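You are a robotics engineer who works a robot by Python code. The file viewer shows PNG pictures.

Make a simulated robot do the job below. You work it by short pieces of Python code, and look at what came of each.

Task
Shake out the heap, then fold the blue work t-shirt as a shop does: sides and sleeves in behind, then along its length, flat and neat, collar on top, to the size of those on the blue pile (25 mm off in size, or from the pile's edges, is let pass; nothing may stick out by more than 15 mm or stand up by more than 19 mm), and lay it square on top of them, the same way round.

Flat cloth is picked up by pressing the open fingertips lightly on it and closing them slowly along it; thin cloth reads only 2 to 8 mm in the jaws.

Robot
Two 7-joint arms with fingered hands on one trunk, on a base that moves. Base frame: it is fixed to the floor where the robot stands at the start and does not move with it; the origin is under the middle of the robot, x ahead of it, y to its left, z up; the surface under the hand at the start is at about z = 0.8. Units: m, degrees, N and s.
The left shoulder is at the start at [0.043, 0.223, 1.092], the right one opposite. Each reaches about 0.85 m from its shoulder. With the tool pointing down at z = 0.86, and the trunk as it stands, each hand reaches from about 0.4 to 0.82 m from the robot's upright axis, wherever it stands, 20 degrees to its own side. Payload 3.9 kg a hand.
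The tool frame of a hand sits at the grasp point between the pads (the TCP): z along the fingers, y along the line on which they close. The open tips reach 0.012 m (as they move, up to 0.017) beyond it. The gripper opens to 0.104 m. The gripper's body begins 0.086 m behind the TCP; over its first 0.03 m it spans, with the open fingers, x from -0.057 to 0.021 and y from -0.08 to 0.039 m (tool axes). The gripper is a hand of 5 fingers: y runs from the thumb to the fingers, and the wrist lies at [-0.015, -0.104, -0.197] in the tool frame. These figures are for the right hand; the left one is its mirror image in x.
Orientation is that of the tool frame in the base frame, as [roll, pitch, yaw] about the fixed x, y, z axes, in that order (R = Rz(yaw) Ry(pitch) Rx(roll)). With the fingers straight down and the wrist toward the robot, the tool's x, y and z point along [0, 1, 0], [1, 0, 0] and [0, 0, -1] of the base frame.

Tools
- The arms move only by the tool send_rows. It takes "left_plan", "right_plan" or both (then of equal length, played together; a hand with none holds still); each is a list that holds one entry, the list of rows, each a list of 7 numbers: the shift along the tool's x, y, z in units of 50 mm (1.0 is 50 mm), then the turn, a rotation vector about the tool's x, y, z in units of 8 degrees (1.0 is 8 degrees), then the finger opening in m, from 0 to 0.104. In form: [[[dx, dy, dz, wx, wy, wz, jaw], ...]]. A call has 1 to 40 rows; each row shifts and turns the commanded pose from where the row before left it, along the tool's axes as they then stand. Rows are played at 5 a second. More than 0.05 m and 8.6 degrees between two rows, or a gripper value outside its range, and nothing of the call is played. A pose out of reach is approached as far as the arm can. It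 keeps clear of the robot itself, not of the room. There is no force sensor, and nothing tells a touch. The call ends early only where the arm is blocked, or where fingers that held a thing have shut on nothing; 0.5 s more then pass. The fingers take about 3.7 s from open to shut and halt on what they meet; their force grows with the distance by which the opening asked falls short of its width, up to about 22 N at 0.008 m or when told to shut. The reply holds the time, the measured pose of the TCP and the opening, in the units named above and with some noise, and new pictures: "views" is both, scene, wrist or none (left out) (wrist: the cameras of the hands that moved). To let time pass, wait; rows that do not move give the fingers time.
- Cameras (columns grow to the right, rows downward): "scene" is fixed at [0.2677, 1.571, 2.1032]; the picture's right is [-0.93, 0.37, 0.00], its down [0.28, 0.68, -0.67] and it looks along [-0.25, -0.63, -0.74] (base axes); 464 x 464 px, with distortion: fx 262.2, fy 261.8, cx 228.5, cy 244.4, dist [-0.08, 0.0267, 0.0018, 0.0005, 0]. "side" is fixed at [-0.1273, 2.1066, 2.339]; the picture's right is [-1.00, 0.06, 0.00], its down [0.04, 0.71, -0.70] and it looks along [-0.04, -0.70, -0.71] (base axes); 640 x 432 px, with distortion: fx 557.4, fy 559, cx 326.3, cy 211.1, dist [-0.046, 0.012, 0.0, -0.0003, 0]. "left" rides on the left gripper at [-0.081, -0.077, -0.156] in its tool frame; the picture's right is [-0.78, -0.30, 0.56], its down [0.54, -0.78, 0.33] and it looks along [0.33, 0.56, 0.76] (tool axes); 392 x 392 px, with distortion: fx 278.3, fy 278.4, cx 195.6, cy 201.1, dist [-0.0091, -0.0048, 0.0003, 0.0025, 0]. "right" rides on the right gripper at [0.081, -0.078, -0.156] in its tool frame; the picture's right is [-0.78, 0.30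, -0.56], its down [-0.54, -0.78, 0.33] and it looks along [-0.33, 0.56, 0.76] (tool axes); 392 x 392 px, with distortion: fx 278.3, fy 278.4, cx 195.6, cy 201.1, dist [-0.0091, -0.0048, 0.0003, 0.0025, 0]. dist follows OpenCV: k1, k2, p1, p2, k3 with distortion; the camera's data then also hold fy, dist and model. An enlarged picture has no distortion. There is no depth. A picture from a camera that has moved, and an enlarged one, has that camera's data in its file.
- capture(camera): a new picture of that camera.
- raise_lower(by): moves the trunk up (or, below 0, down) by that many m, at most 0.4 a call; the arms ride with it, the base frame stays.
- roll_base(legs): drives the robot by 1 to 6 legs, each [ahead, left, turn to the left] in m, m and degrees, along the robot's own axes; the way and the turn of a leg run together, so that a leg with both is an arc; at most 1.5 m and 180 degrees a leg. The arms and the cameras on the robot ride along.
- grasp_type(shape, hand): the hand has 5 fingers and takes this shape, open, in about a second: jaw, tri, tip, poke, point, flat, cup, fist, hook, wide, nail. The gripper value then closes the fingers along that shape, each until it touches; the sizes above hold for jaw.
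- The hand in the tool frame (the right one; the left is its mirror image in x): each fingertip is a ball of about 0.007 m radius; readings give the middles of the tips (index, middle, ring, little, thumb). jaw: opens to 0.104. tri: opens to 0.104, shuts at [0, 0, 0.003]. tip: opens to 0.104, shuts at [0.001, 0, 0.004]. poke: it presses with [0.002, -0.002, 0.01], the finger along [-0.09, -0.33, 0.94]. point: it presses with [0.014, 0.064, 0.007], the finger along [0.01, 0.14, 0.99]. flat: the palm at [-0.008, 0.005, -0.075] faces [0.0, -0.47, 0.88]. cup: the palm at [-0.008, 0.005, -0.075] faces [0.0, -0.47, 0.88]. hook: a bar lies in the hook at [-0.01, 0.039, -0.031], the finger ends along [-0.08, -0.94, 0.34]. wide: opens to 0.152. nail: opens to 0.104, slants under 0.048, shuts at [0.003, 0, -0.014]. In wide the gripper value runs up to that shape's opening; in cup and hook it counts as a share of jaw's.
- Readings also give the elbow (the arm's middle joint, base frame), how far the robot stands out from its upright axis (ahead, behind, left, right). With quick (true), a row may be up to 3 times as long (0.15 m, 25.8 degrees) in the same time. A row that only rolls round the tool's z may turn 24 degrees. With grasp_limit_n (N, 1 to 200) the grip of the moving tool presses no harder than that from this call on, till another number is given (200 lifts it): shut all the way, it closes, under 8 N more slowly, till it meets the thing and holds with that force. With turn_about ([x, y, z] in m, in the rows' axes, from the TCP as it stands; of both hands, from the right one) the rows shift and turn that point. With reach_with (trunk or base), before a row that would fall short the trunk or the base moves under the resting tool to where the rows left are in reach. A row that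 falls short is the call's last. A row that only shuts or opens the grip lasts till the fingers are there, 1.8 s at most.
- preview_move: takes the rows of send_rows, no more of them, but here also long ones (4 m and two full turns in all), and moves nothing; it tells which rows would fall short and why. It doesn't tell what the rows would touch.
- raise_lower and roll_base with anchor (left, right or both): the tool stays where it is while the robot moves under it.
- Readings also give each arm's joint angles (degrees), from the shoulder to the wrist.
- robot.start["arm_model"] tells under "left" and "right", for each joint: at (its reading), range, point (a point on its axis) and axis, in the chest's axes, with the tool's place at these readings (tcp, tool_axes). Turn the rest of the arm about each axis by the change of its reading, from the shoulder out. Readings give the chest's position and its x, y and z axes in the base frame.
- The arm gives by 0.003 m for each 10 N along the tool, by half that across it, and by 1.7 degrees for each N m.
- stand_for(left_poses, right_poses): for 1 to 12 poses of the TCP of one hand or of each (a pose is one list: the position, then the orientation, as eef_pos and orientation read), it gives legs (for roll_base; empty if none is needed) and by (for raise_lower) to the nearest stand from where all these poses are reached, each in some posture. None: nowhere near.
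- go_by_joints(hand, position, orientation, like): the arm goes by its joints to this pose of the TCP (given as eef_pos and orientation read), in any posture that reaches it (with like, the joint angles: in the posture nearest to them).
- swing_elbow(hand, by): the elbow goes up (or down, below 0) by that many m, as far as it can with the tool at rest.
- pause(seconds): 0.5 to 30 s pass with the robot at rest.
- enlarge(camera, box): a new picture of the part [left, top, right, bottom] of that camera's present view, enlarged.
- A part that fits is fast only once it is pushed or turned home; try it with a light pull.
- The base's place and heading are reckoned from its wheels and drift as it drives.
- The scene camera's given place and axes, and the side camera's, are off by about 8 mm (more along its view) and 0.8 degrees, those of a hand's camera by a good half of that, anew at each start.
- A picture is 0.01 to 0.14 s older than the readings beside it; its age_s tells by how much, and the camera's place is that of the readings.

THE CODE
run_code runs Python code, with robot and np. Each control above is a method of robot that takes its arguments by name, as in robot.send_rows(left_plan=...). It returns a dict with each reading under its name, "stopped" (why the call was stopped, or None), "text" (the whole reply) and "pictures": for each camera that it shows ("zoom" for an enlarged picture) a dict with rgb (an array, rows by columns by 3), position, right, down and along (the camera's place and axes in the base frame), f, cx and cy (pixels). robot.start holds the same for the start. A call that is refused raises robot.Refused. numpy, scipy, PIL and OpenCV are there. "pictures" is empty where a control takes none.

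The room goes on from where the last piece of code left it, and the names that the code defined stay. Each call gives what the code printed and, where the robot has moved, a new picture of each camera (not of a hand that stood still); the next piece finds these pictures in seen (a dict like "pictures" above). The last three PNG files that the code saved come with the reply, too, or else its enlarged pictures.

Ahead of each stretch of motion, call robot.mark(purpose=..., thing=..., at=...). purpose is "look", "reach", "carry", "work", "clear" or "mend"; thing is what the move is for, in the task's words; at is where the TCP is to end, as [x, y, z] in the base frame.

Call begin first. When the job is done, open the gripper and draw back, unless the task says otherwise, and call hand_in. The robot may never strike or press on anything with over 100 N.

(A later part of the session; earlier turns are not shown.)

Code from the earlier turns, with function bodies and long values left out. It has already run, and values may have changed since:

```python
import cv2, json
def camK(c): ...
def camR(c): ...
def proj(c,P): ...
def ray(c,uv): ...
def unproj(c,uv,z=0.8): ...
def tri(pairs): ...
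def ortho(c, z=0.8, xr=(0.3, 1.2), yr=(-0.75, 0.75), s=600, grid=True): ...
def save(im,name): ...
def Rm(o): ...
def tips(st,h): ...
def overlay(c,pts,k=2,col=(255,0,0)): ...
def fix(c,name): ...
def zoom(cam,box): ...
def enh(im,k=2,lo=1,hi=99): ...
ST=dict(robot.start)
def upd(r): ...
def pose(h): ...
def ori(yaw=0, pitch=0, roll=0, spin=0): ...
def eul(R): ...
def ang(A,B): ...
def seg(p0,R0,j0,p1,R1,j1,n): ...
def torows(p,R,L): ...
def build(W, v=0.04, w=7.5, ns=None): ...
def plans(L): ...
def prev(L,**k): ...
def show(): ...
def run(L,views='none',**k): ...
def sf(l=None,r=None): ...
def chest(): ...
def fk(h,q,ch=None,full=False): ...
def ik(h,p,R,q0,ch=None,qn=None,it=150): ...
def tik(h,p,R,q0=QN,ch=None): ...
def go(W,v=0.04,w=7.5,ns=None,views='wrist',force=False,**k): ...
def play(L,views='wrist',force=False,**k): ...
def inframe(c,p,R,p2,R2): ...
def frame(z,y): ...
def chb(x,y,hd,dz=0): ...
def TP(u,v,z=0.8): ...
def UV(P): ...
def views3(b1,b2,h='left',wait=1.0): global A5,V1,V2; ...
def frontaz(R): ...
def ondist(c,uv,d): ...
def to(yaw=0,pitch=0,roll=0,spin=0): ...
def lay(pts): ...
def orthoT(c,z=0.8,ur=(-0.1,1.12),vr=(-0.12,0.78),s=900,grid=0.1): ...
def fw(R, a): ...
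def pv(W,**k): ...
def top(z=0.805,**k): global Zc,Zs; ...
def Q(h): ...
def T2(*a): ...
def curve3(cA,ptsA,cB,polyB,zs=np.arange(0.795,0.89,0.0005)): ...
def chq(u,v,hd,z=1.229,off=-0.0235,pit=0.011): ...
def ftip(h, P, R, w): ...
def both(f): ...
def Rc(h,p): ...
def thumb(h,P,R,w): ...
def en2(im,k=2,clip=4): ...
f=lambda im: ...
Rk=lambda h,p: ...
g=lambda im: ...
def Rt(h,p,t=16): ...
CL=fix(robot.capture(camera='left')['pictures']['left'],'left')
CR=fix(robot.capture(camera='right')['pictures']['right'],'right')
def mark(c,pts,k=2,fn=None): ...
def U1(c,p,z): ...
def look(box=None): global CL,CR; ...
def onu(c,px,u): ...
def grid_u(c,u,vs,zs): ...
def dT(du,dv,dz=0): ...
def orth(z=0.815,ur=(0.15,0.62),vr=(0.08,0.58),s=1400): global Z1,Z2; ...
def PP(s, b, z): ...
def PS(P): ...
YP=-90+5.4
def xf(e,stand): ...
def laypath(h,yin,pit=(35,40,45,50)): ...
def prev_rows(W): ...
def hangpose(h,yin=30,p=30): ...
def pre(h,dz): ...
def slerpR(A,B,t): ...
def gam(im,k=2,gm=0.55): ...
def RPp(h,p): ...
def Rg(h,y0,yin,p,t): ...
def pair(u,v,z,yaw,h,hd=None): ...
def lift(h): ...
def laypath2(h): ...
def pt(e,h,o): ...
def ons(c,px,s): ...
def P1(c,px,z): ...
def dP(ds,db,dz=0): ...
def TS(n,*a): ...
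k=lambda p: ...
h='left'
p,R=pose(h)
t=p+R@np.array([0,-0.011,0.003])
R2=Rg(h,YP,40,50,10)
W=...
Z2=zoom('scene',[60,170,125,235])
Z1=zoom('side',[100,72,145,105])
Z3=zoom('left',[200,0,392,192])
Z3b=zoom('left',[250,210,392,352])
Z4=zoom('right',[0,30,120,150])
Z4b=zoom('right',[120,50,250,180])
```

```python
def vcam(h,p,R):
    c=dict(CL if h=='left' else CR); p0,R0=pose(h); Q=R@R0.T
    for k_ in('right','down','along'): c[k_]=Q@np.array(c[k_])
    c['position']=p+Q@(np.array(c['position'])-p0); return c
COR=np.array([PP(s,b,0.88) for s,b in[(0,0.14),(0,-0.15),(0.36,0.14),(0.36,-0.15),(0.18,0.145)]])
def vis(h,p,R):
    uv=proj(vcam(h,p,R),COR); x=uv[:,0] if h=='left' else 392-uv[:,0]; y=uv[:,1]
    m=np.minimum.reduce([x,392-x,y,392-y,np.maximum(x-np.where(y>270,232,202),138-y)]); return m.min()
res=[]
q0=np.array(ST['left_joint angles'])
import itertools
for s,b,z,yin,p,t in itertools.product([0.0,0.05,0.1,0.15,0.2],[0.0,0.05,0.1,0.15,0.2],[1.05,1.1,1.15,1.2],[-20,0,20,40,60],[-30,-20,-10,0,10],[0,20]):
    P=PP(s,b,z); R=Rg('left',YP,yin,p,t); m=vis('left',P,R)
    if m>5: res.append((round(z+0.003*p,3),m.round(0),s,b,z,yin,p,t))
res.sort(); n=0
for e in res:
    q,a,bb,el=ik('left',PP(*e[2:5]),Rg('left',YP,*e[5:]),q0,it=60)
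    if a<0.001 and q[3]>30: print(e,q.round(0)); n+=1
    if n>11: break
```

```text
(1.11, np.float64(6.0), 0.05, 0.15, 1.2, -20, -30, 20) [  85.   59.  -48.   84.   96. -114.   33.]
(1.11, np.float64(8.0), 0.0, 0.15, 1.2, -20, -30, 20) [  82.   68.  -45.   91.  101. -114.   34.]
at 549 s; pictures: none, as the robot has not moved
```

```python
SR=(-0.03,0.39); BR=(-0.18,0.18); SC=1500
def gridP(z):
    W_=int((SR[1]-SR[0])*SC); H_=int((BR[1]-BR[0])*SC)
    ss,bb=np.meshgrid(SR[0]+(np.arange(W_)+.5)/SC,BR[1]-(np.arange(H_)+.5)/SC)
    o=PP(0,0,0); es=PP(1,0,0)-o; eb=PP(0,1,0)-o
    P=o+ss[...,None]*es+bb[...,None]*eb; P[...,2]=z; return P
def warp(cs,z,rgb=False):
    P=gridP(z); H_,W_=P.shape[:2]; out=np.zeros((H_,W_,3),np.float32); ok=np.zeros((H_,W_),bool)
    Pc=P[::6,::6]
    for c in cs:
        uv=proj(c,P.reshape(-1,3)).astype(np.float32).reshape(H_,W_,2); h_,w_=c['rgb'].shape[:2]
        m=(uv[...,0]>1)&(uv[...,0]<w_-2)&(uv[...,1]>1)&(uv[...,1]<h_-2)&~ok
        if not m.any(): continue
        im=cv2.remap(c['rgb'].astype(np.float32),uv[...,0],uv[...,1],cv2.INTER_LINEAR); out[m]=im[m]; ok|=m
    return out,ok
def gridS(im,step=0.05):
    im=np.ascontiguousarray(im); o=im.copy()
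    for s in np.arange(0,SR[1],step): x=int((s-SR[0])*SC); cv2.line(o,(x,0),(x,im.shape[0]),(255,60,60),1); cv2.putText(im,'%.2f'%s,(x+2,12),0,0.4,(255,0,0),1); cv2.putText(o,'%.2f'%s,(x+2,12),0,0.4,(255,0,0),1)
    for b in np.arange(-0.15,BR[1],step): y=int((BR[1]-b)*SC); cv2.line(o,(0,y),(im.shape[1],y),(255,60,60),1); cv2.putText(im,'%.2f'%b,(2,y-2),0,0.4,(255,0,0),1); cv2.putText(o,'%.2f'%b,(2,y-2),0,0.4,(255,0,0),1)
    return cv2.addWeighted(im,0.7,o,0.3,0)
LZ=[zoom('left',b) for b in([210,0,392,182],[210,170,392,352])]; RZ=[zoom('right',b) for b in([0,40,150,190],[110,50,260,200],[0,150,150,300],[110,150,260,300])]
a,_=warp(LZ,0.89); b,_=warp(RZ,0.89)
save(np.hstack([gridS(enh(a.astype(np.uint8),1)),gridS(enh(b.astype(np.uint8),1))]),'o.png')
def hp(im):
    g=np.log(im[...,2]+im[...,1]+5); g=cv2.GaussianBlur(g,(0,0),1.2)-cv2.GaussianBlur(g,(0,0),5); return g/np.sqrt(cv2.GaussianBlur(g*g,(0,0),6)+1e-6)
def sweep(A,B,zs=np.arange(0.84,0.93,0.001),sg=12):
    C=[]
    for z in zs:
        a,oa=warp(A,z); b,ob=warp(B,z); m=(oa&ob&(a[...,2]-a[...,0]>12)&(b[...,2]-b[...,0]>12)).astype(np.float32)
        C.append(cv2.GaussianBlur(hp(a)*hp(b)*m,(0,0),sg))
    C=np.array(C); return zs[C.argmax(0)],C.max(0)
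def showH(Hh,cf,th=0.25):
    im=cv2.applyColorMap((np.clip((Hh-0.86)/0.06,0,1)*255).astype(np.uint8),cv2.COLORMAP_JET)[...,::-1].copy(); im[cf<th]=60
    for y in range(20,im.shape[0],38):
        for x in range(20,im.shape[1],38):
            if cf[y,x]>th: cv2.putText(im,'%d'%round(Hh[y,x]*1000-800),(x-9,y+4),0,0.38,(0,0,0),1)
    return gridS(im)
Hh,cf=sweep(LZ,RZ); save(showH(Hh,cf),'g.png')
```

```text
at 549 s; pictures: o.png, g.png
```

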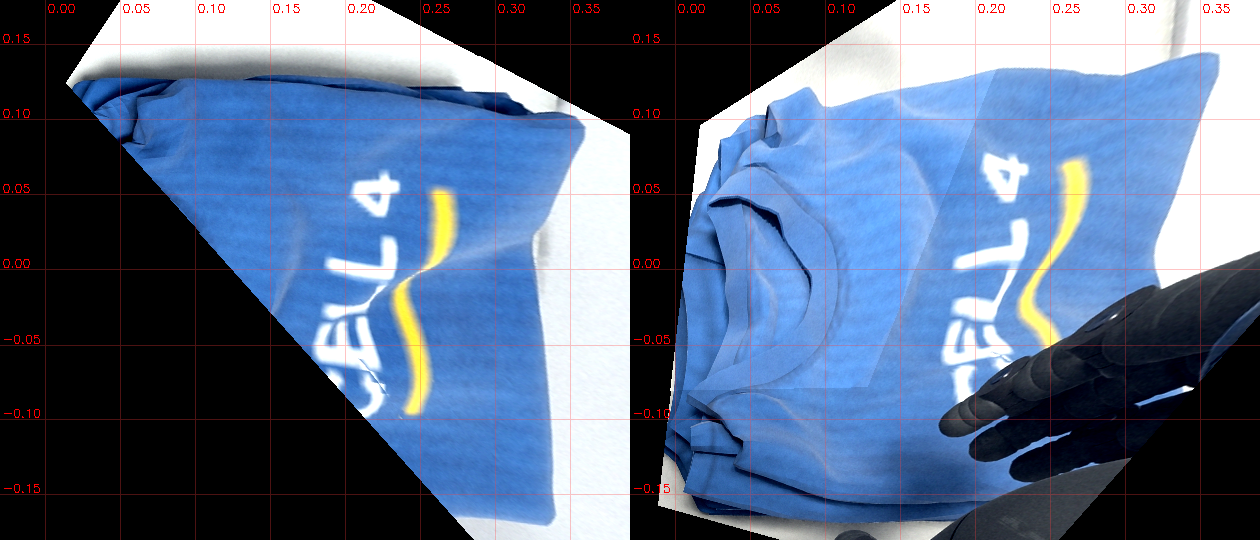

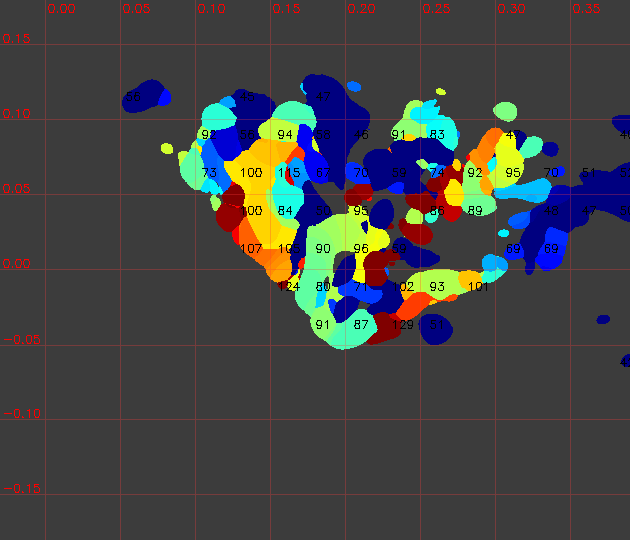

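```python
h='left'; RV=to(-8,-8)
V1=PP(0.27,-0.07,1.0); V2=PP(0.27,0.01,1.0)
for V in(V1,V2):
    c=vcam(h,V,RV); print(PS(c['position']).round(3),UV(c['position']).round(3),proj(c,[PP(0.35,-0.15,0.88),PP(0.35,0.13,0.88),PP(0.35,0,0.88),PP(0.2,-0.15,0.88)]).round(0).tolist())
    tik(h,V,RV,np.array(ST['left_joint angles']))
print(PS(pose('right')[0]),PS(pt((*pose('right'),0),'right',[-0.015,-0.104,-0.197])),PS(pt((V1,RV,0),'left',[-0.015,-0.104,-0.197])))
pv({h:[(V1,RV,0.03),(V2,RV,0.03)]})
```

```text
[[ 0.336 -0.143  1.164]] [[0.998 0.08  1.164]] [[386.0, 272.0], [200.0, 105.0], [265.0, 163.0], [256.0, 375.0]]
left [ 0.64 -0.47  1.  ] [  74.   12.  -71.   83.   44. -114.  108.] err 0.003 0.7 elb [ 0.67 -0.18  1.15]
[[ 0.336 -0.063  1.164]] [[0.99  0.16  1.164]] [[487.0, 363.0], [237.0, 138.0], [321.0, 213.0], [320.0, 471.0]]
left [ 0.72 -0.45  1.  ] [  67.   16.  -57.   81.   31. -114.   92.] err 0.002 0.4 elb [ 0.68 -0.15  1.11]
[[ 0.08731295 -0.17128504  0.9544    ]] [[ 0.00268096 -0.29742376  1.11798092]] [[ 0.23718824 -0.14005478  1.20955681]]
['every row is in reach']
at 549 s; pictures: scene, side
```

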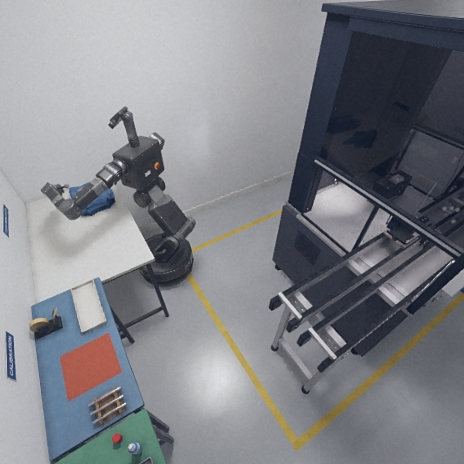

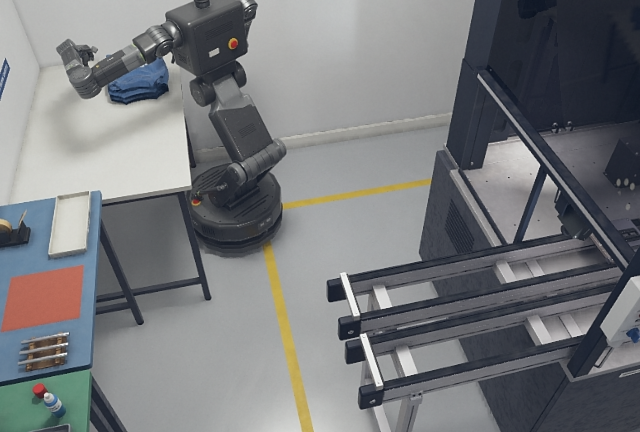

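```python
h='left'; RV=to(-12,0); V1=PP(0.29,-0.07,0.99); V2=PP(0.29,0.01,0.99)
robot.mark(purpose='look',thing='foot of the blue work t-shirt on the pile',at=list(V1))
r=go({h:[(V1,RV,0.03)]},v=0.04,w=8,views='none')
A0=fix(robot.capture(camera='left')['pictures']['left'],'left'); A=[zoom('left',b) for b in([160,40,392,272],[200,200,392,392])]
Z1=zoom('side',[85,30,195,115]); Z2=zoom('scene',[60,170,125,235])
R0_=fix(robot.capture(camera='right')['pictures']['right'],'right')
r=go({h:[(V2,RV,0.03)]},v=0.04,views='none')
B0=fix(robot.capture(camera='left')['pictures']['left'],'left'); B=[zoom('left',b) for b in([180,60,392,272],[200,200,392,392])]
save(np.hstack([enh(A0['rgb']),enh(B0['rgb'])]),'w.png'); save(enh(Z1['rgb']),'s.png'); save(enh(Z2['rgb']),'h.png')
```

```text
left [0.648, -0.4933, 0.9906] [180.0, -0.1, 88.1] w 0.0301 elb [0.654, -0.199, 1.124] q [70.2, 7.5, -68.8, 80.8, 28.9, -115.1, 100.5]
right [0.4961, -0.3256, 0.9545] [165.1, -0.3, 65.9] w 0.0477 elb [0.16, -0.454, 0.963] q [32.5, 15.4, -70.4, 135.2, -4.5, -96.7, 52.2]
t 552.3 base [0.2553, -0.1201, -48.8] chest [0.2382, -0.1005, 1.2312] [0.6592, -0.7519, -0.0099] trunk [-0.345, 0.047] stopped None
left [0.7243, -0.4702, 0.9889] [179.9, -0.2, 88.1] w 0.0301 elb [0.696, -0.161, 1.15] q [74.9, 17.7, -74.1, 80.6, 36.3, -106.5, 98.3]
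right [0.4962, -0.3256, 0.954] [165.1, -0.3, 65.9] w 0.0477 elb [0.161, -0.454, 0.962] q [32.6, 15.3, -70.4, 135.3, -4.4, -96.9, 52.2]
t 554.1 base [0.2553, -0.1201, -48.8] chest [0.2387, -0.1006, 1.2302] [0.6591, -0.752, -0.0105] trunk [-0.345, 0.047] stopped None
at 554 s; pictures: scene, left, side, w.png, s.png, h.png
```

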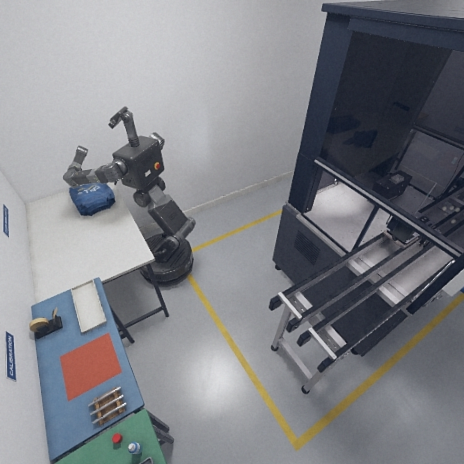

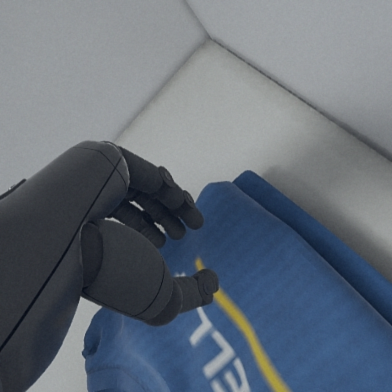

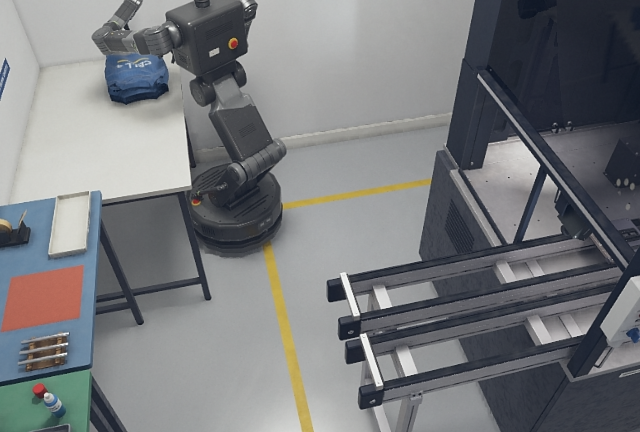

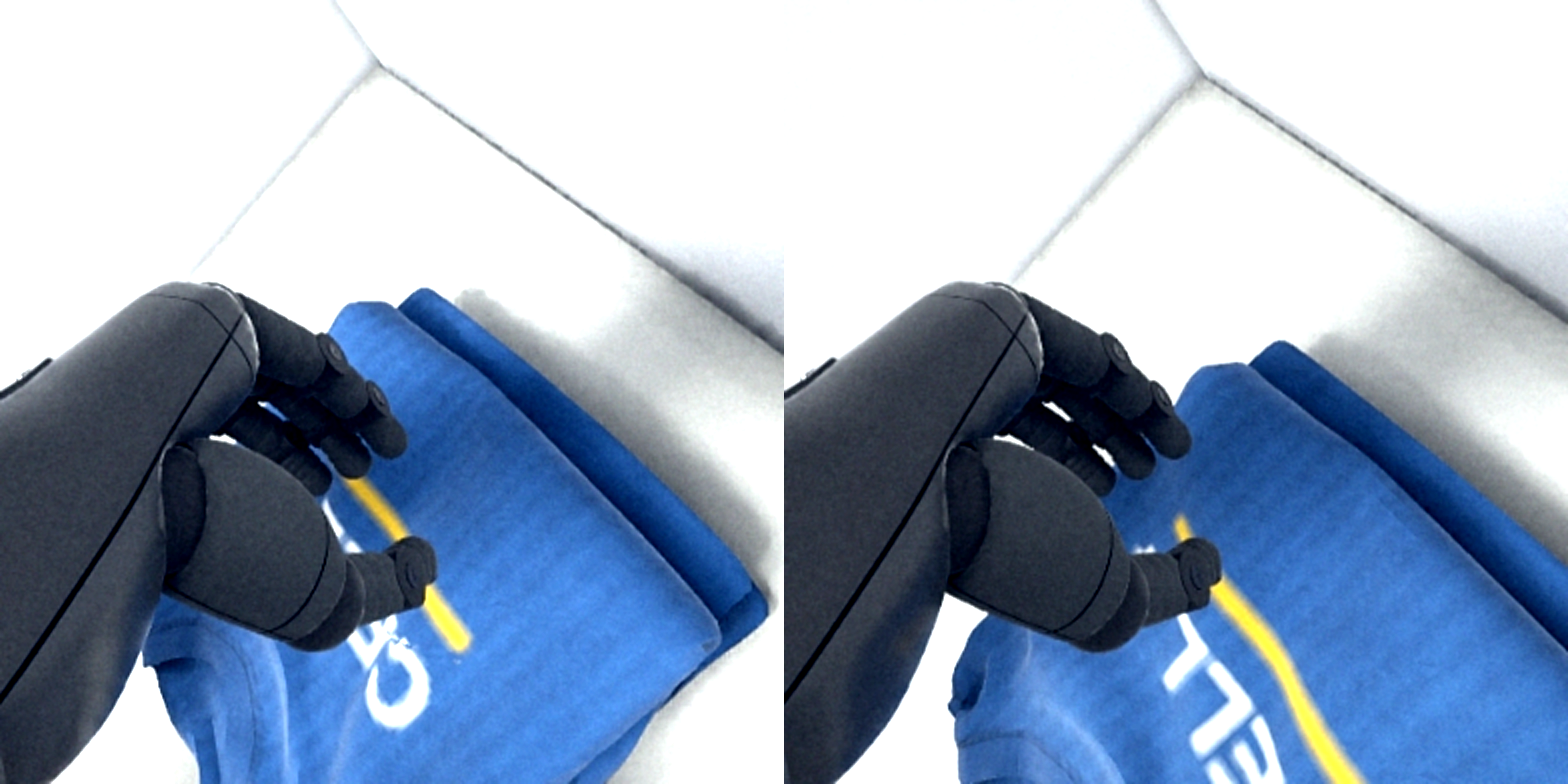

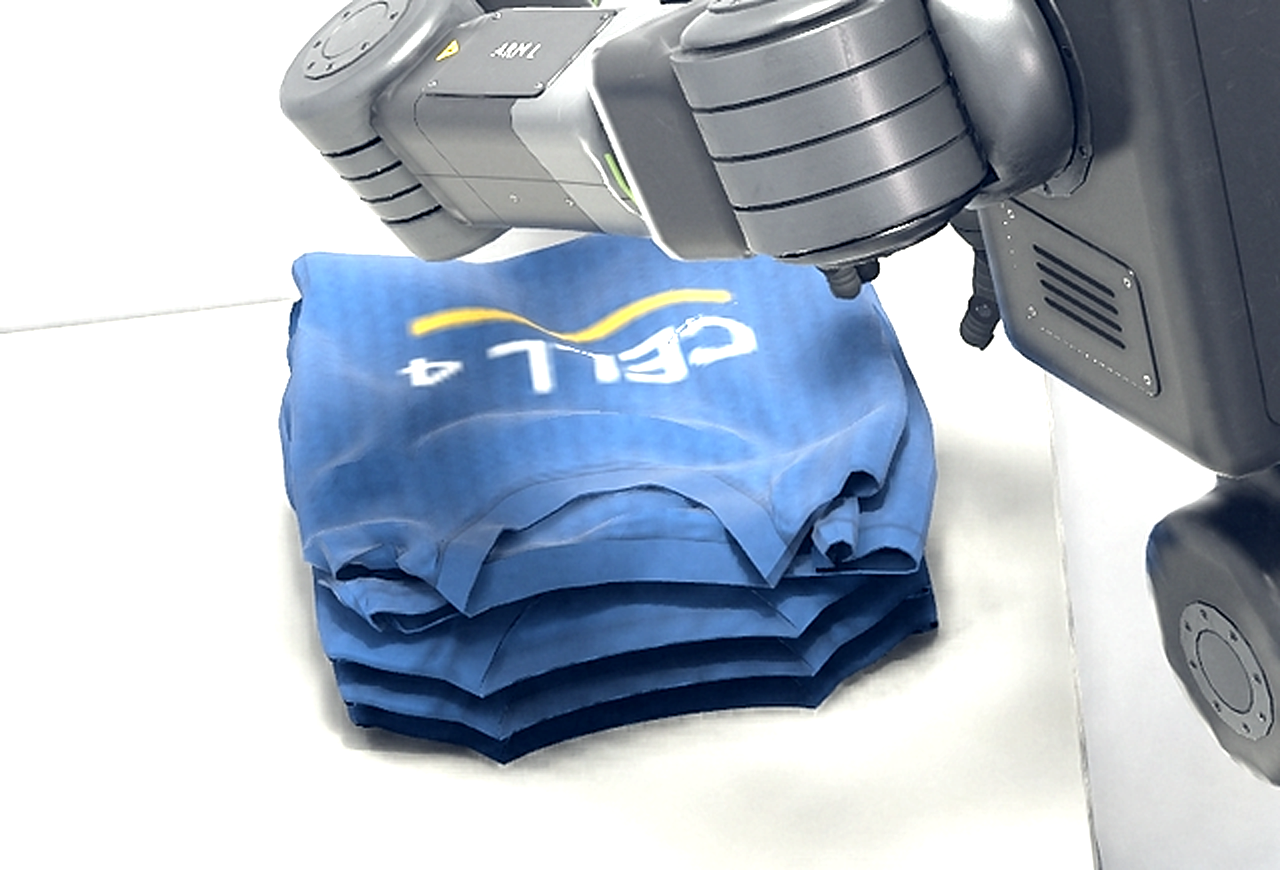

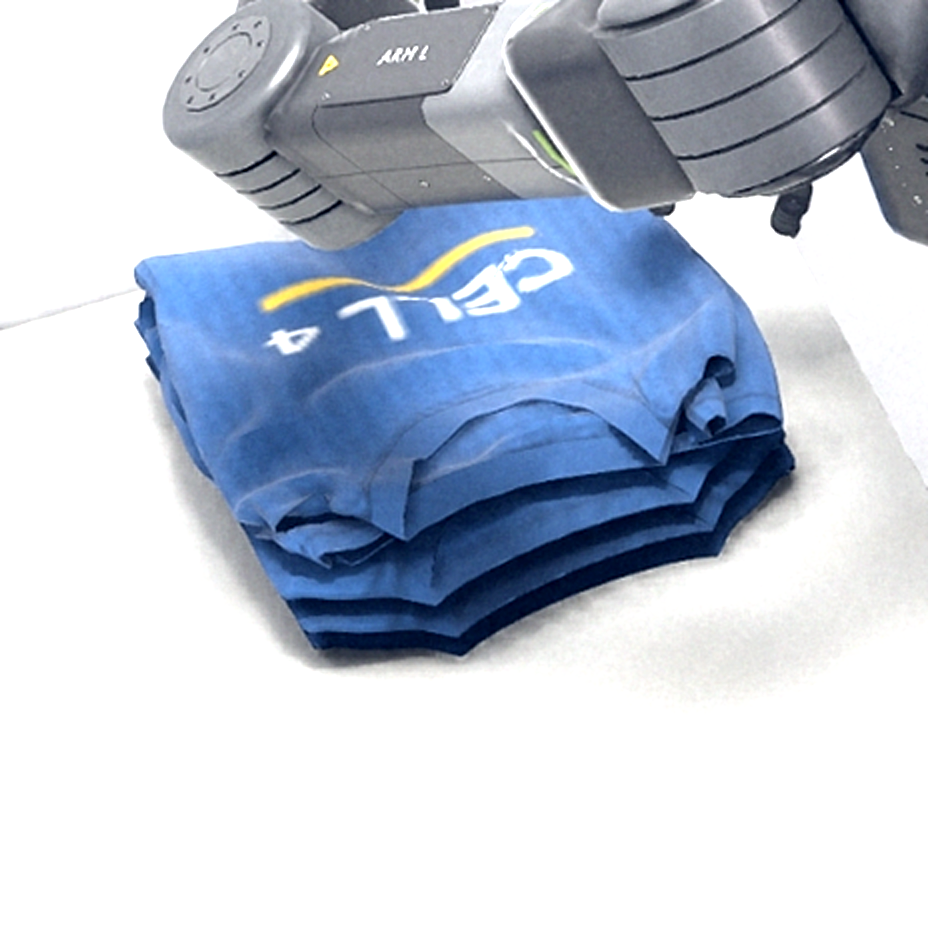

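```python
print(PS(A0['position']),PS(B0['position']))
print('my foot',[P1(A0,p,0.88).tolist() for p in[(395,308),(485,375),(600,500),(718,630)]])
print('pile foot',[P1(A0,p,0.85).tolist() for p in[(430,290),(600,440),(752,583)]],'2nd',P1(A0,(770,607),0.83))
TS('pile far foot',(A0,(425,289)),(B0,(1280-784,341))); TS('my far foot',(A0,(358,302)),(B0,(1205-784,366))); TS('my far foot2',(A0,(388,303)),(B0,(1245-784,364)))
print('near edge',[P1(A0,p,0.88).tolist() for p in[(716,648),(650,715),(575,780)]],'pile near',[P1(A0,p,0.85).tolist() for p in[(720,620)]])
a,_=warp(A,0.885); b,_=warp(B,0.885)
save(np.hstack([gridS(enh(a.astype(np.uint8),1)),gridS(enh(b.astype(np.uint8),1))]),'o.png')
Hh,cf=sweep(A,B,sg=14); save(showH(Hh,cf,0.2),'g.png')
a,_=warp([Z1],0.885); b,_=warp([Z2],0.885)
save(np.hstack([gridS(enh(a.astype(np.uint8),1)),gridS(enh(b.astype(np.uint8),1))]),'h.png')
```

```text
[[ 0.34485391 -0.16934277  1.1454    ]] [[ 0.3433307  -0.08975421  1.1435    ]]
my foot [[0.336, 0.102, 0.88], [0.342, 0.012, 0.88], [0.334, -0.083, 0.88], [0.328, -0.15, 0.88]]
pile foot [[0.362, 0.117, 0.85], [0.357, -0.051, 0.85], [0.351, -0.144, 0.85]] 2nd [ 0.349 -0.153  0.83 ]
pile far foot [0.36  0.122 0.85 ] [array([ 0.2, -0.2]), array([-0.2,  0.3])]
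my far foot [0.322 0.116 0.896] [array([-0.7,  0.7]), array([ 0.8, -0.8])]
my far foot2 [0.336 0.102 0.888] [array([ 0.1, -0.2]), array([-0.2,  0.2])]
near edge [[0.323, -0.154, 0.88], [0.286, -0.155, 0.88], [0.244, -0.155, 0.88]] pile near [[0.33, -0.146, 0.85]]
at 554 s; pictures: o.png, g.png, h.png
```

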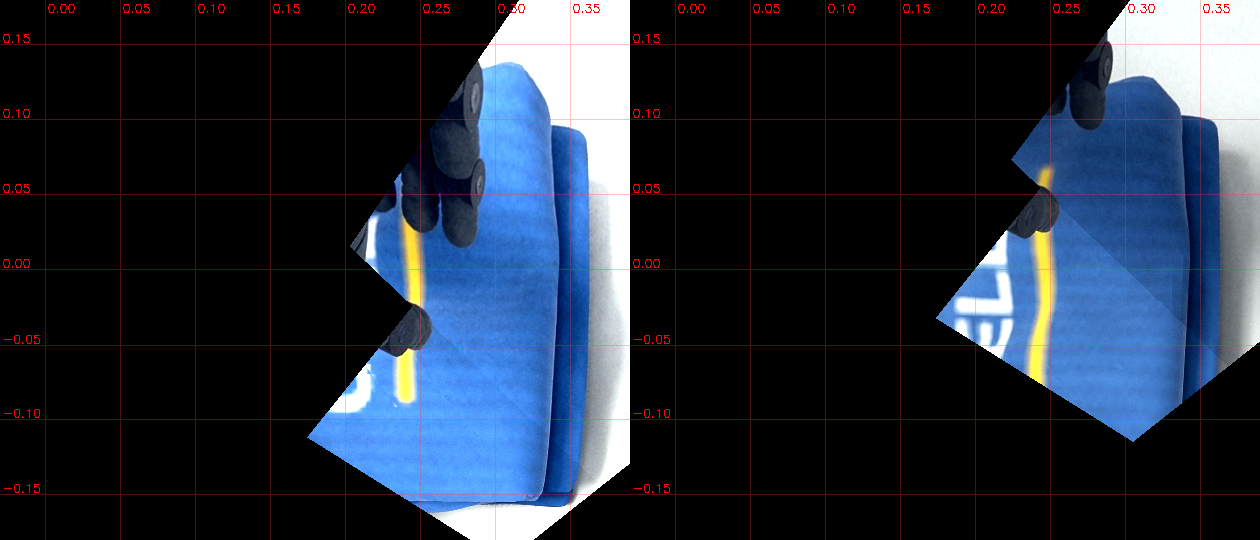

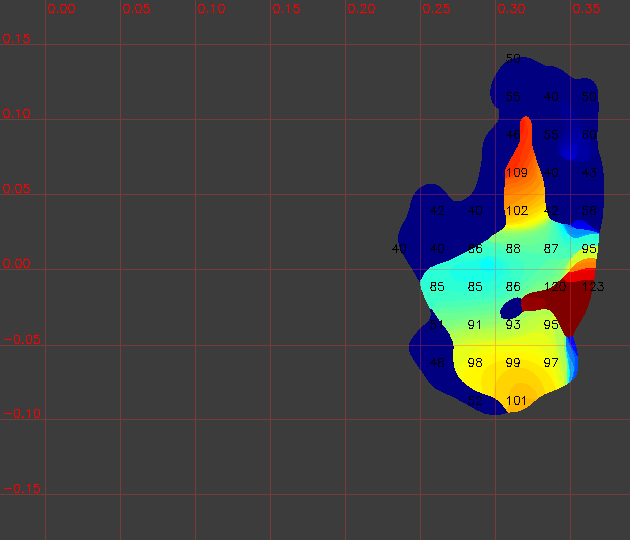

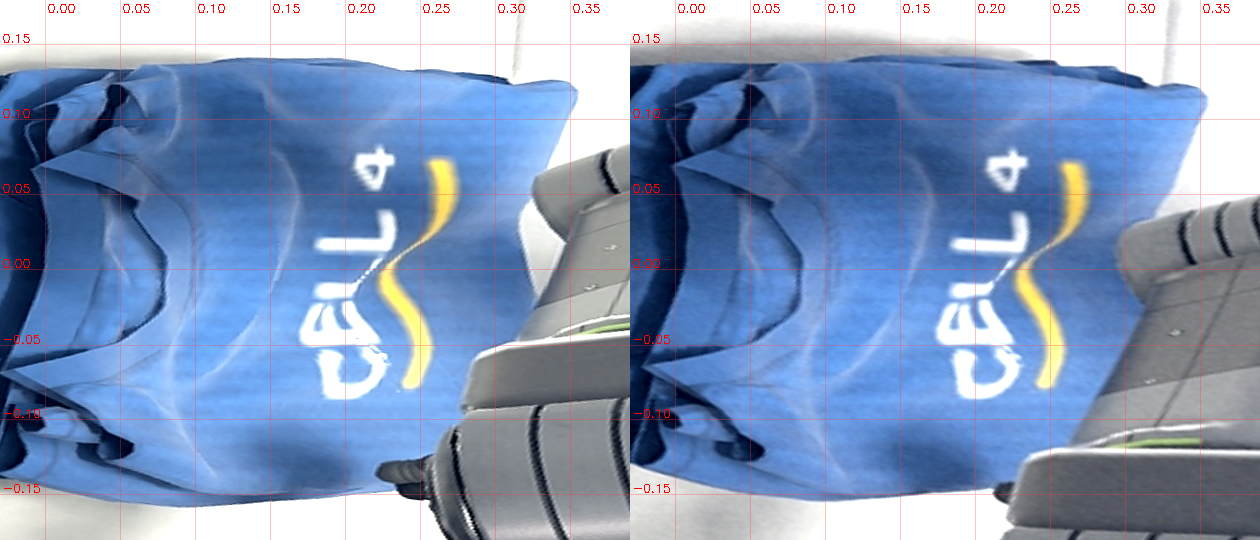

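```python
RSH={'left':Rg('left',YP,55,28,0),'right':Rg('right',YP,62,30,0)}
TS0={'left':PP(0.068,0.140,0.915),'right':PP(0.058,-0.155,0.918)}
CRa=fix(robot.capture(camera='right')['pictures']['right'],'right'); Z4a=zoom('right',[0,150,140,290])
pl,Rl=pose('left'); e=thumb('left',TS0['left'],RSH['left'],0.03); er=thumb('right',TS0['right'],RSH['right'],0.03)
W={'left':[(PP(0.12,0.15,1.0),slerpR(Rl,e[1],0.7),0.03),e],'right':[None,er]}
robot.mark(purpose='mend',thing='shoulders of the blue work t-shirt',at=list(er[0]))
r=go(W,v=0.04,w=8,views='none')
look(); Z3=zoom('left',[150,170,340,360]); Z4=zoom('right',[50,170,240,360]); save(np.hstack([enh(Z3['rgb']),enh(Z4['rgb'])]),'g.png')
save(np.hstack([enh(Z3b['rgb']),enh(Z4a['rgb'])]),'h.png')
```

```text
left [0.7782, -0.2348, 0.9286] [151.5, 0.4, -39.5] w 0.0301 elb [0.728, 0.126, 1.141] q [48.6, 67.1, -63.6, 76.1, 147.4, -68.9, -98.3]
right [0.5227, -0.2948, 0.9324] [150.1, -0.1, 77.1] w 0.0286 elb [0.118, -0.46, 0.96] q [29.2, 22.0, -79.9, 131.2, -20.1, -70.6, 56.2]
t 557.9 base [0.2553, -0.1201, -48.8] chest [0.2395, -0.0987, 1.2305] [0.6591, -0.752, -0.0096] trunk [-0.345, 0.047] stopped None
at 558 s; pictures: scene, right, left, side, w.png, g.png, h.png
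```

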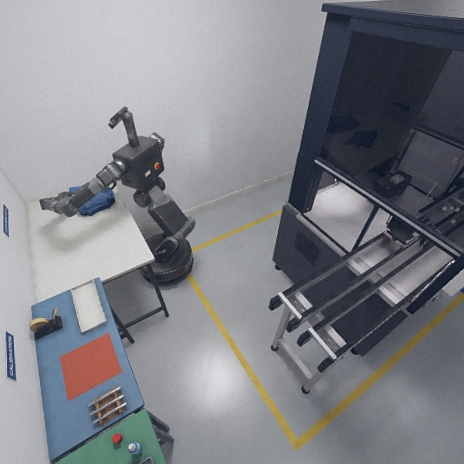

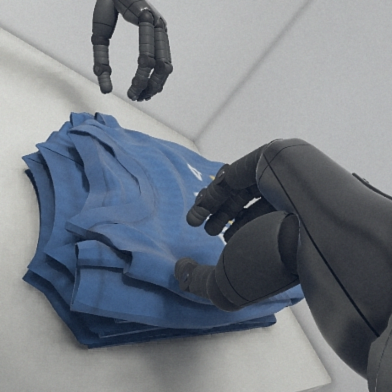

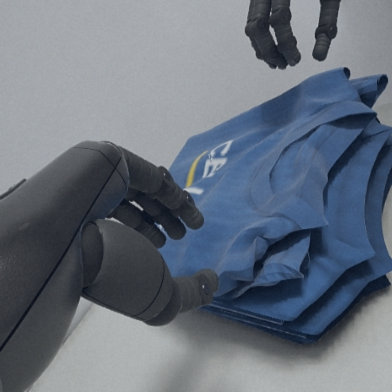

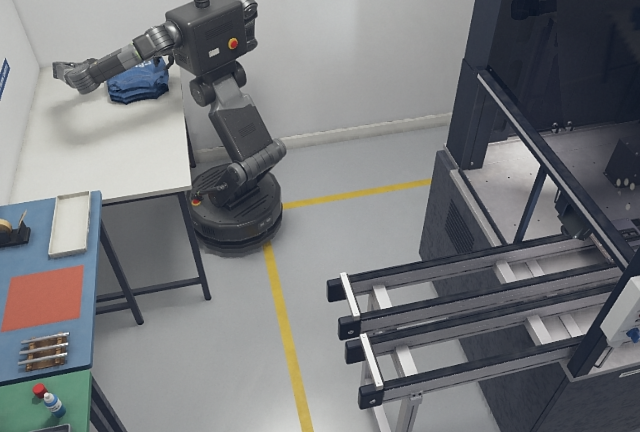

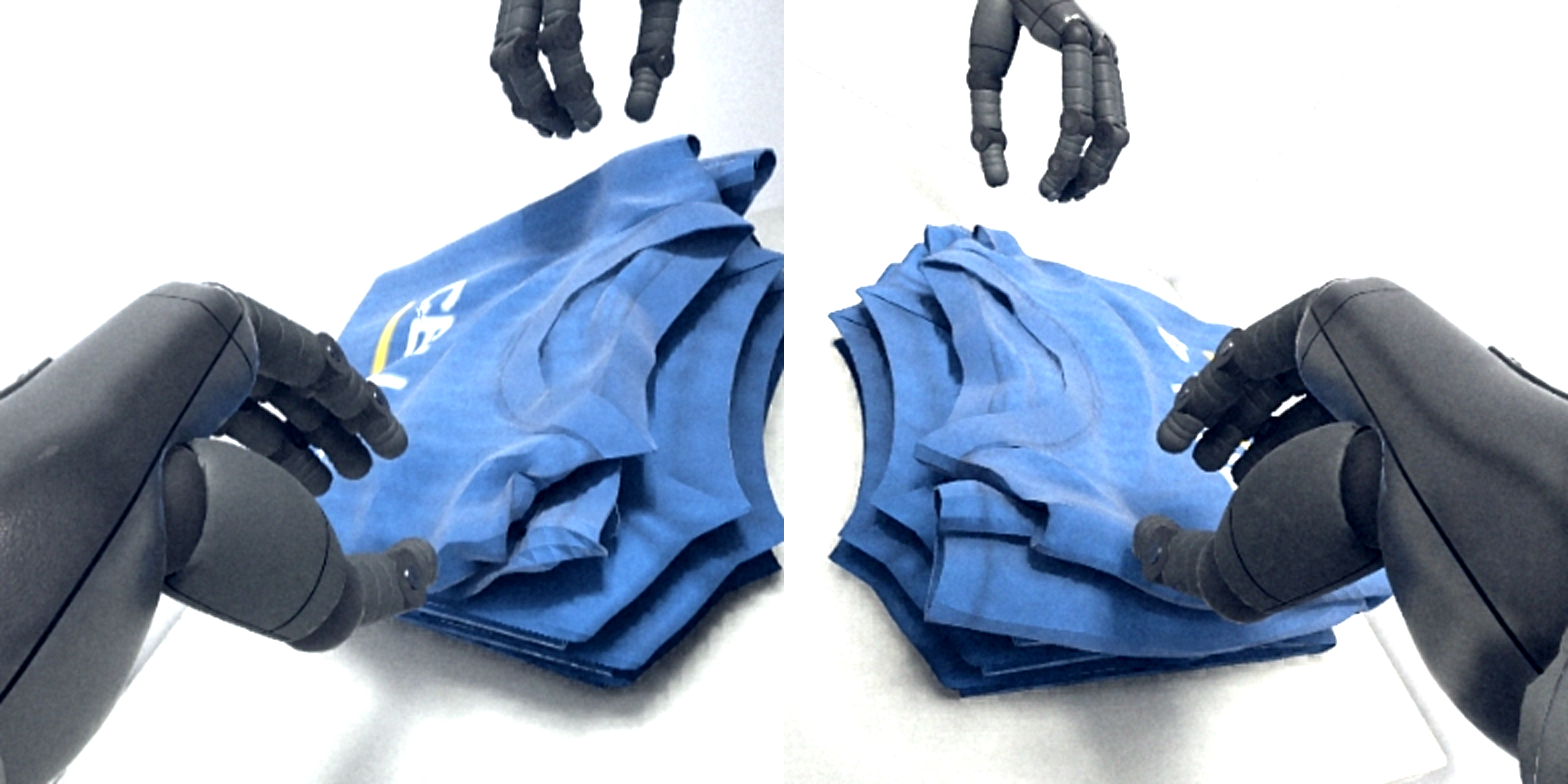

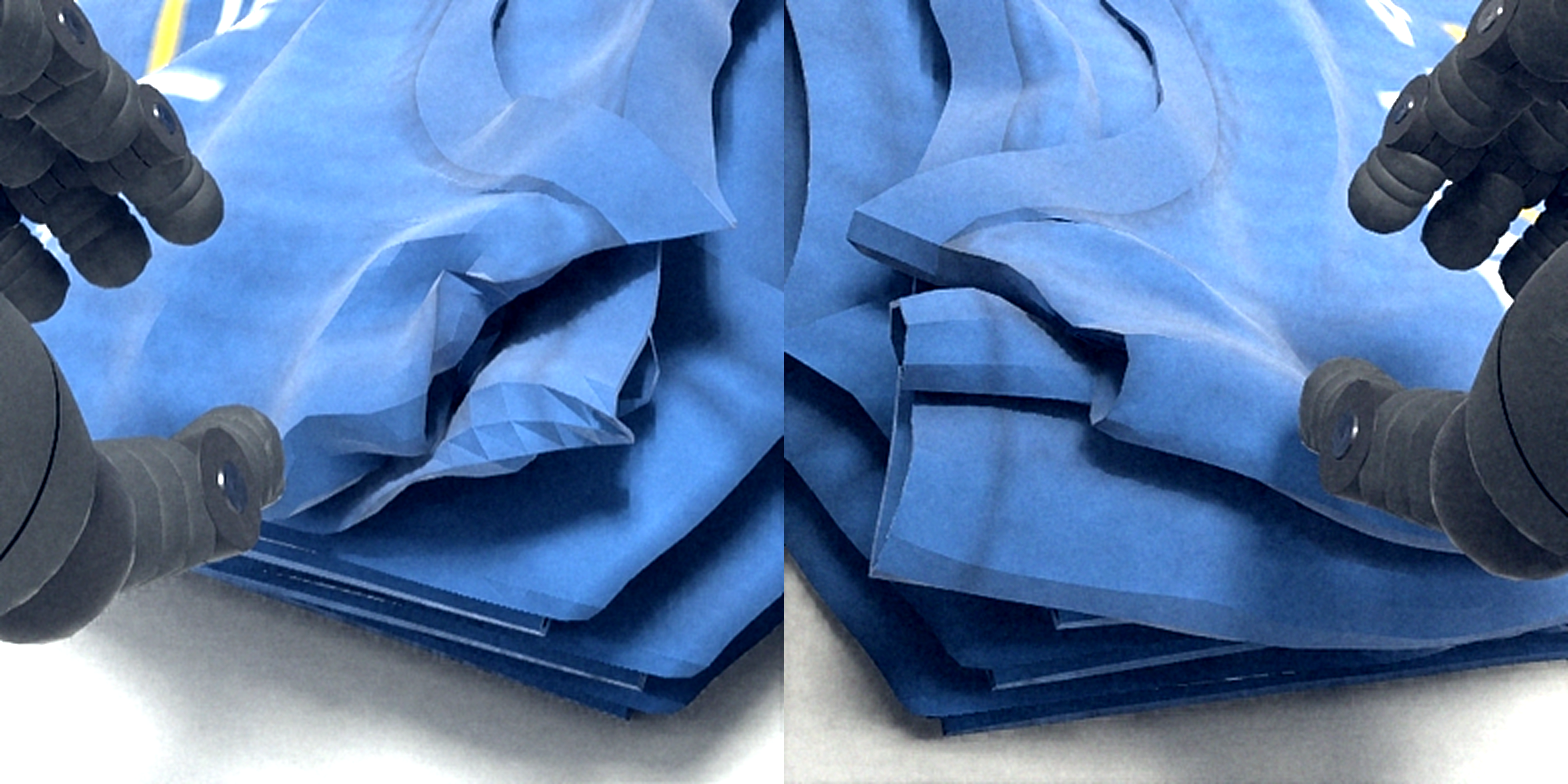

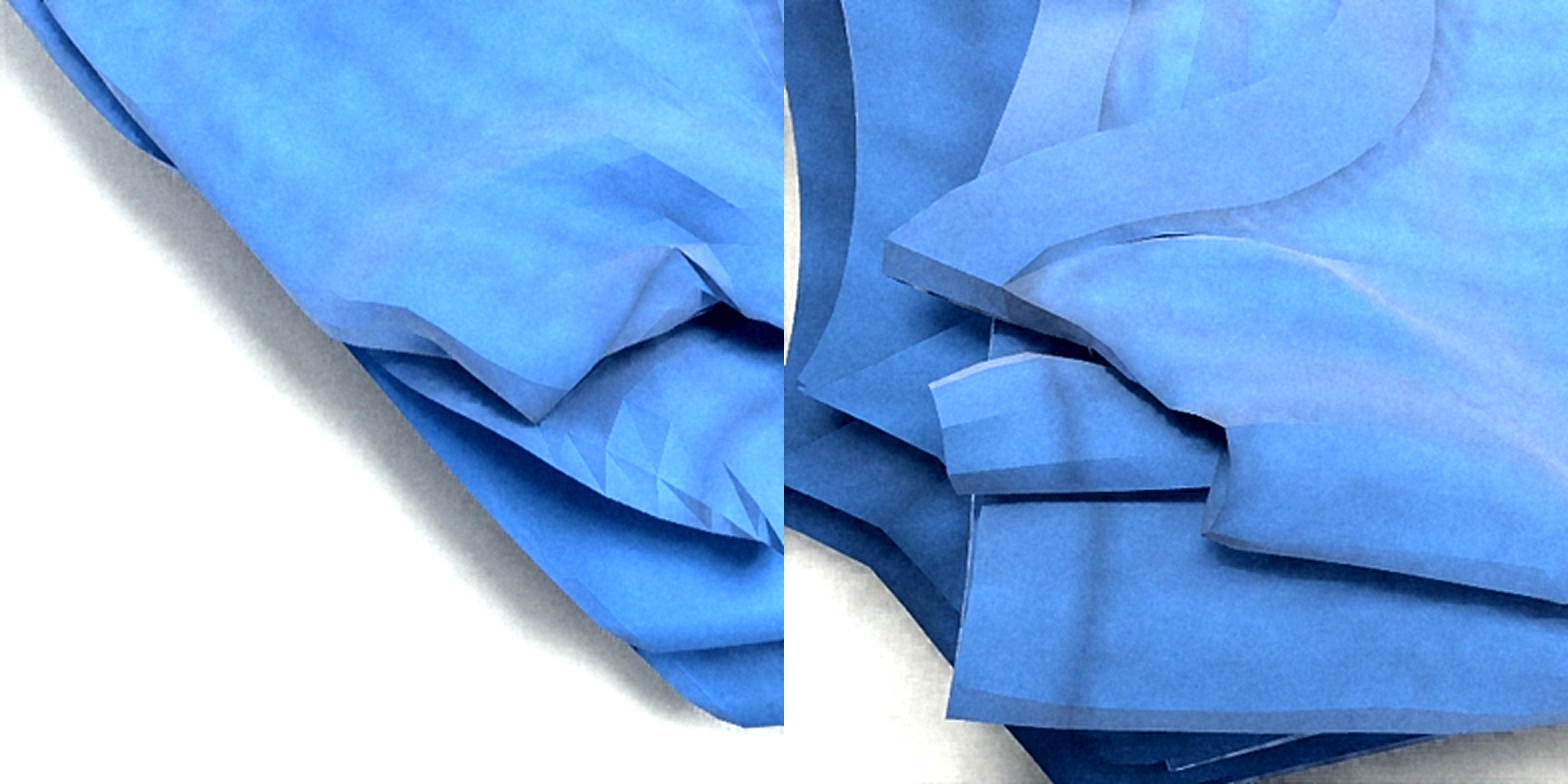

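```python
for n,a,b in [('far sh corner',(538,422),(428,452)),('far peak',(678,248),(443,270)),('far hem corner',(764,542),(632,442)),('far edge kink',(345,343),(280,517)),('far hem edge',(385,365),(335,530))]: TS(n,(Z3b,a),(Z3,b))
o=lambda p:(p[0]-784,p[1])
for n,a,b in [('near sh corner',(1205,535),(1093,422)),('near top',(1226,428),(1125,337)),('near hem corner',(947,718),(870,575)),('roll',(958,492),(900,390)),('roll top',(930,386),(893,303)),('collar',(884,243),(853,213))]: TS(n,(Z4a,o(a)),(Z4,o(b)))
TS('far collar',(CL,(656,449)),(CR,o((922,262)))); TS('near collar',(CL,(752,228)),(CR,o((917,446)))); TS('pile far collar',(CL,(750,511)),(CR,o((858,291)))); TS('near top',(CL,(692,135)),(CR,o((1040,500))))
print(P1(Z3,(547,620),0.85),P1(Z4,o((1055,612)),0.85))
```

```text
far sh corner [0.064 0.114 0.881] [array([0.7, 0.1]), array([-0.5,  0.2])]
far peak [0.064 0.084 0.895] [array([0.6, 0. ]), array([-0.4,  0.2])]
far hem corner [0.037 0.102 0.869] [array([11.5,  3.2]), array([-7.5,  2.5])]
far edge kink [0.096 0.127 0.876] [array([-4.7, -0.2]), array([ 3.3, -1.6])]
far hem edge [0.093 0.124 0.865] [array([-0., -0.]), array([-0.,  0.])]
near sh corner [ 0.036 -0.131  0.894] [array([-3.3, -2.5]), array([2.3, 2.3])]
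near top [ 0.038 -0.121  0.905] [array([-1.7, -1.4]), array([1.1, 1.2])]
near hem corner [ 0.012 -0.14   0.864] [array([-2.6, -1.8]), array([1.8, 1.8])]
roll [ 0.015 -0.113  0.876] [array([-2.3, -1.5]), array([1.5, 1.4])]
roll top [ 0.012 -0.101  0.883] [array([-2.4, -1.5]), array([1.5, 1.4])]
collar [ 0.012 -0.073  0.874] [array([-2.7, -1.7]), array([1.6, 1.4])]
far collar [0.025 0.061 0.877] [array([-3.5, -1. ]), array([-2.4,  0.2])]
near collar [ 0.01  -0.074  0.873] [array([-2.7, -0.2]), array([-3.1,  0.4])]
pile far collar [0.005 0.064 0.844] [array([-3.8, -0.8]), array([-2.4, -0.1])]
near top [ 0.03  -0.123  0.908] [array([-1.4, -0.3]), array([-2.1,  0.7])]
[0.053 0.127 0.85 ] [ 0.052 -0.141  0.85 ]
at 558 s; pictures: none, as the robot has not moved
```

```python
RL=Rg('left',YP,60,24,0); RR=Rg('right',YP,66,45,0)
La=PP(0.069,0.141,0.880); Lb=PP(0.076,0.120,0.8795)
W={'left':[thumb('left',La+[0,0,0.012],RL,0.032),thumb('left',La,RL,0.032),thumb('left',Lb,RL,0.032),thumb('left',Lb+[0,0,0.001],RL,0.016),thumb('left',Lb+[0,0,0.003],RL,0.005),(None,None,0.0)],
   'right':[thumb('right',PP(0.02,-0.150,0.895),RR,0.05),thumb('right',PP(0.02,-0.132,0.879),RR,0.05),thumb('right',PP(0.021,-0.112,0.878),RR,0.05),thumb('right',PP(0.022,-0.088,0.877),RR,0.05),thumb('right',PP(0.016,-0.092,0.905),RR,0.05),thumb('right',PP(0.04,-0.15,0.922),Rg('right',YP,66,30,0),0.035)]}
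r=go(W,v=0.025,ns=[3,2,3,4,3,3],views='none')
look(); Z3=zoom('left',[150,170,340,360]); Z4=zoom('right',[50,170,240,360]); save(np.hstack([enh(Z3['rgb']),enh(Z4['rgb'])]),'g.png')
Z1=zoom('side',[105,60,180,105]); save(enh(Z1['rgb']),'s.png')
for h in W: print(PS(tips(ST,h)).round(3))
```

```text
left [0.7686, -0.2426, 0.8891] [156.0, -0.2, -44.3] w 0.0049 elb [0.73, 0.103, 1.124] q [48.6, 62.1, -64.8, 72.9, 140.3, -70.3, -99.7]
right [0.5243, -0.2757, 0.9375] [149.8, 0.2, 81.6] w 0.0358 elb [0.123, -0.46, 0.96] q [29.8, 21.2, -80.7, 131.8, -18.1, -68.7, 53.6]
t 562.9 base [0.2553, -0.1201, -48.8] chest [0.2392, -0.0985, 1.2305] [0.6591, -0.752, -0.0094] trunk [-0.345, 0.047] stopped None
[[0.082 0.099 0.89 ]
 [0.096 0.11  0.891]
 [0.107 0.123 0.889]
 [0.118 0.133 0.903]
 [0.081 0.114 0.888]]
[[ 0.051 -0.108  0.946]
 [ 0.067 -0.116  0.946]
 [ 0.081 -0.122  0.95 ]
 [ 0.094 -0.132  0.961]
 [ 0.04  -0.15   0.923]]
at 563 s; pictures: scene, right, left, side, w.png, g.png, s.png
```

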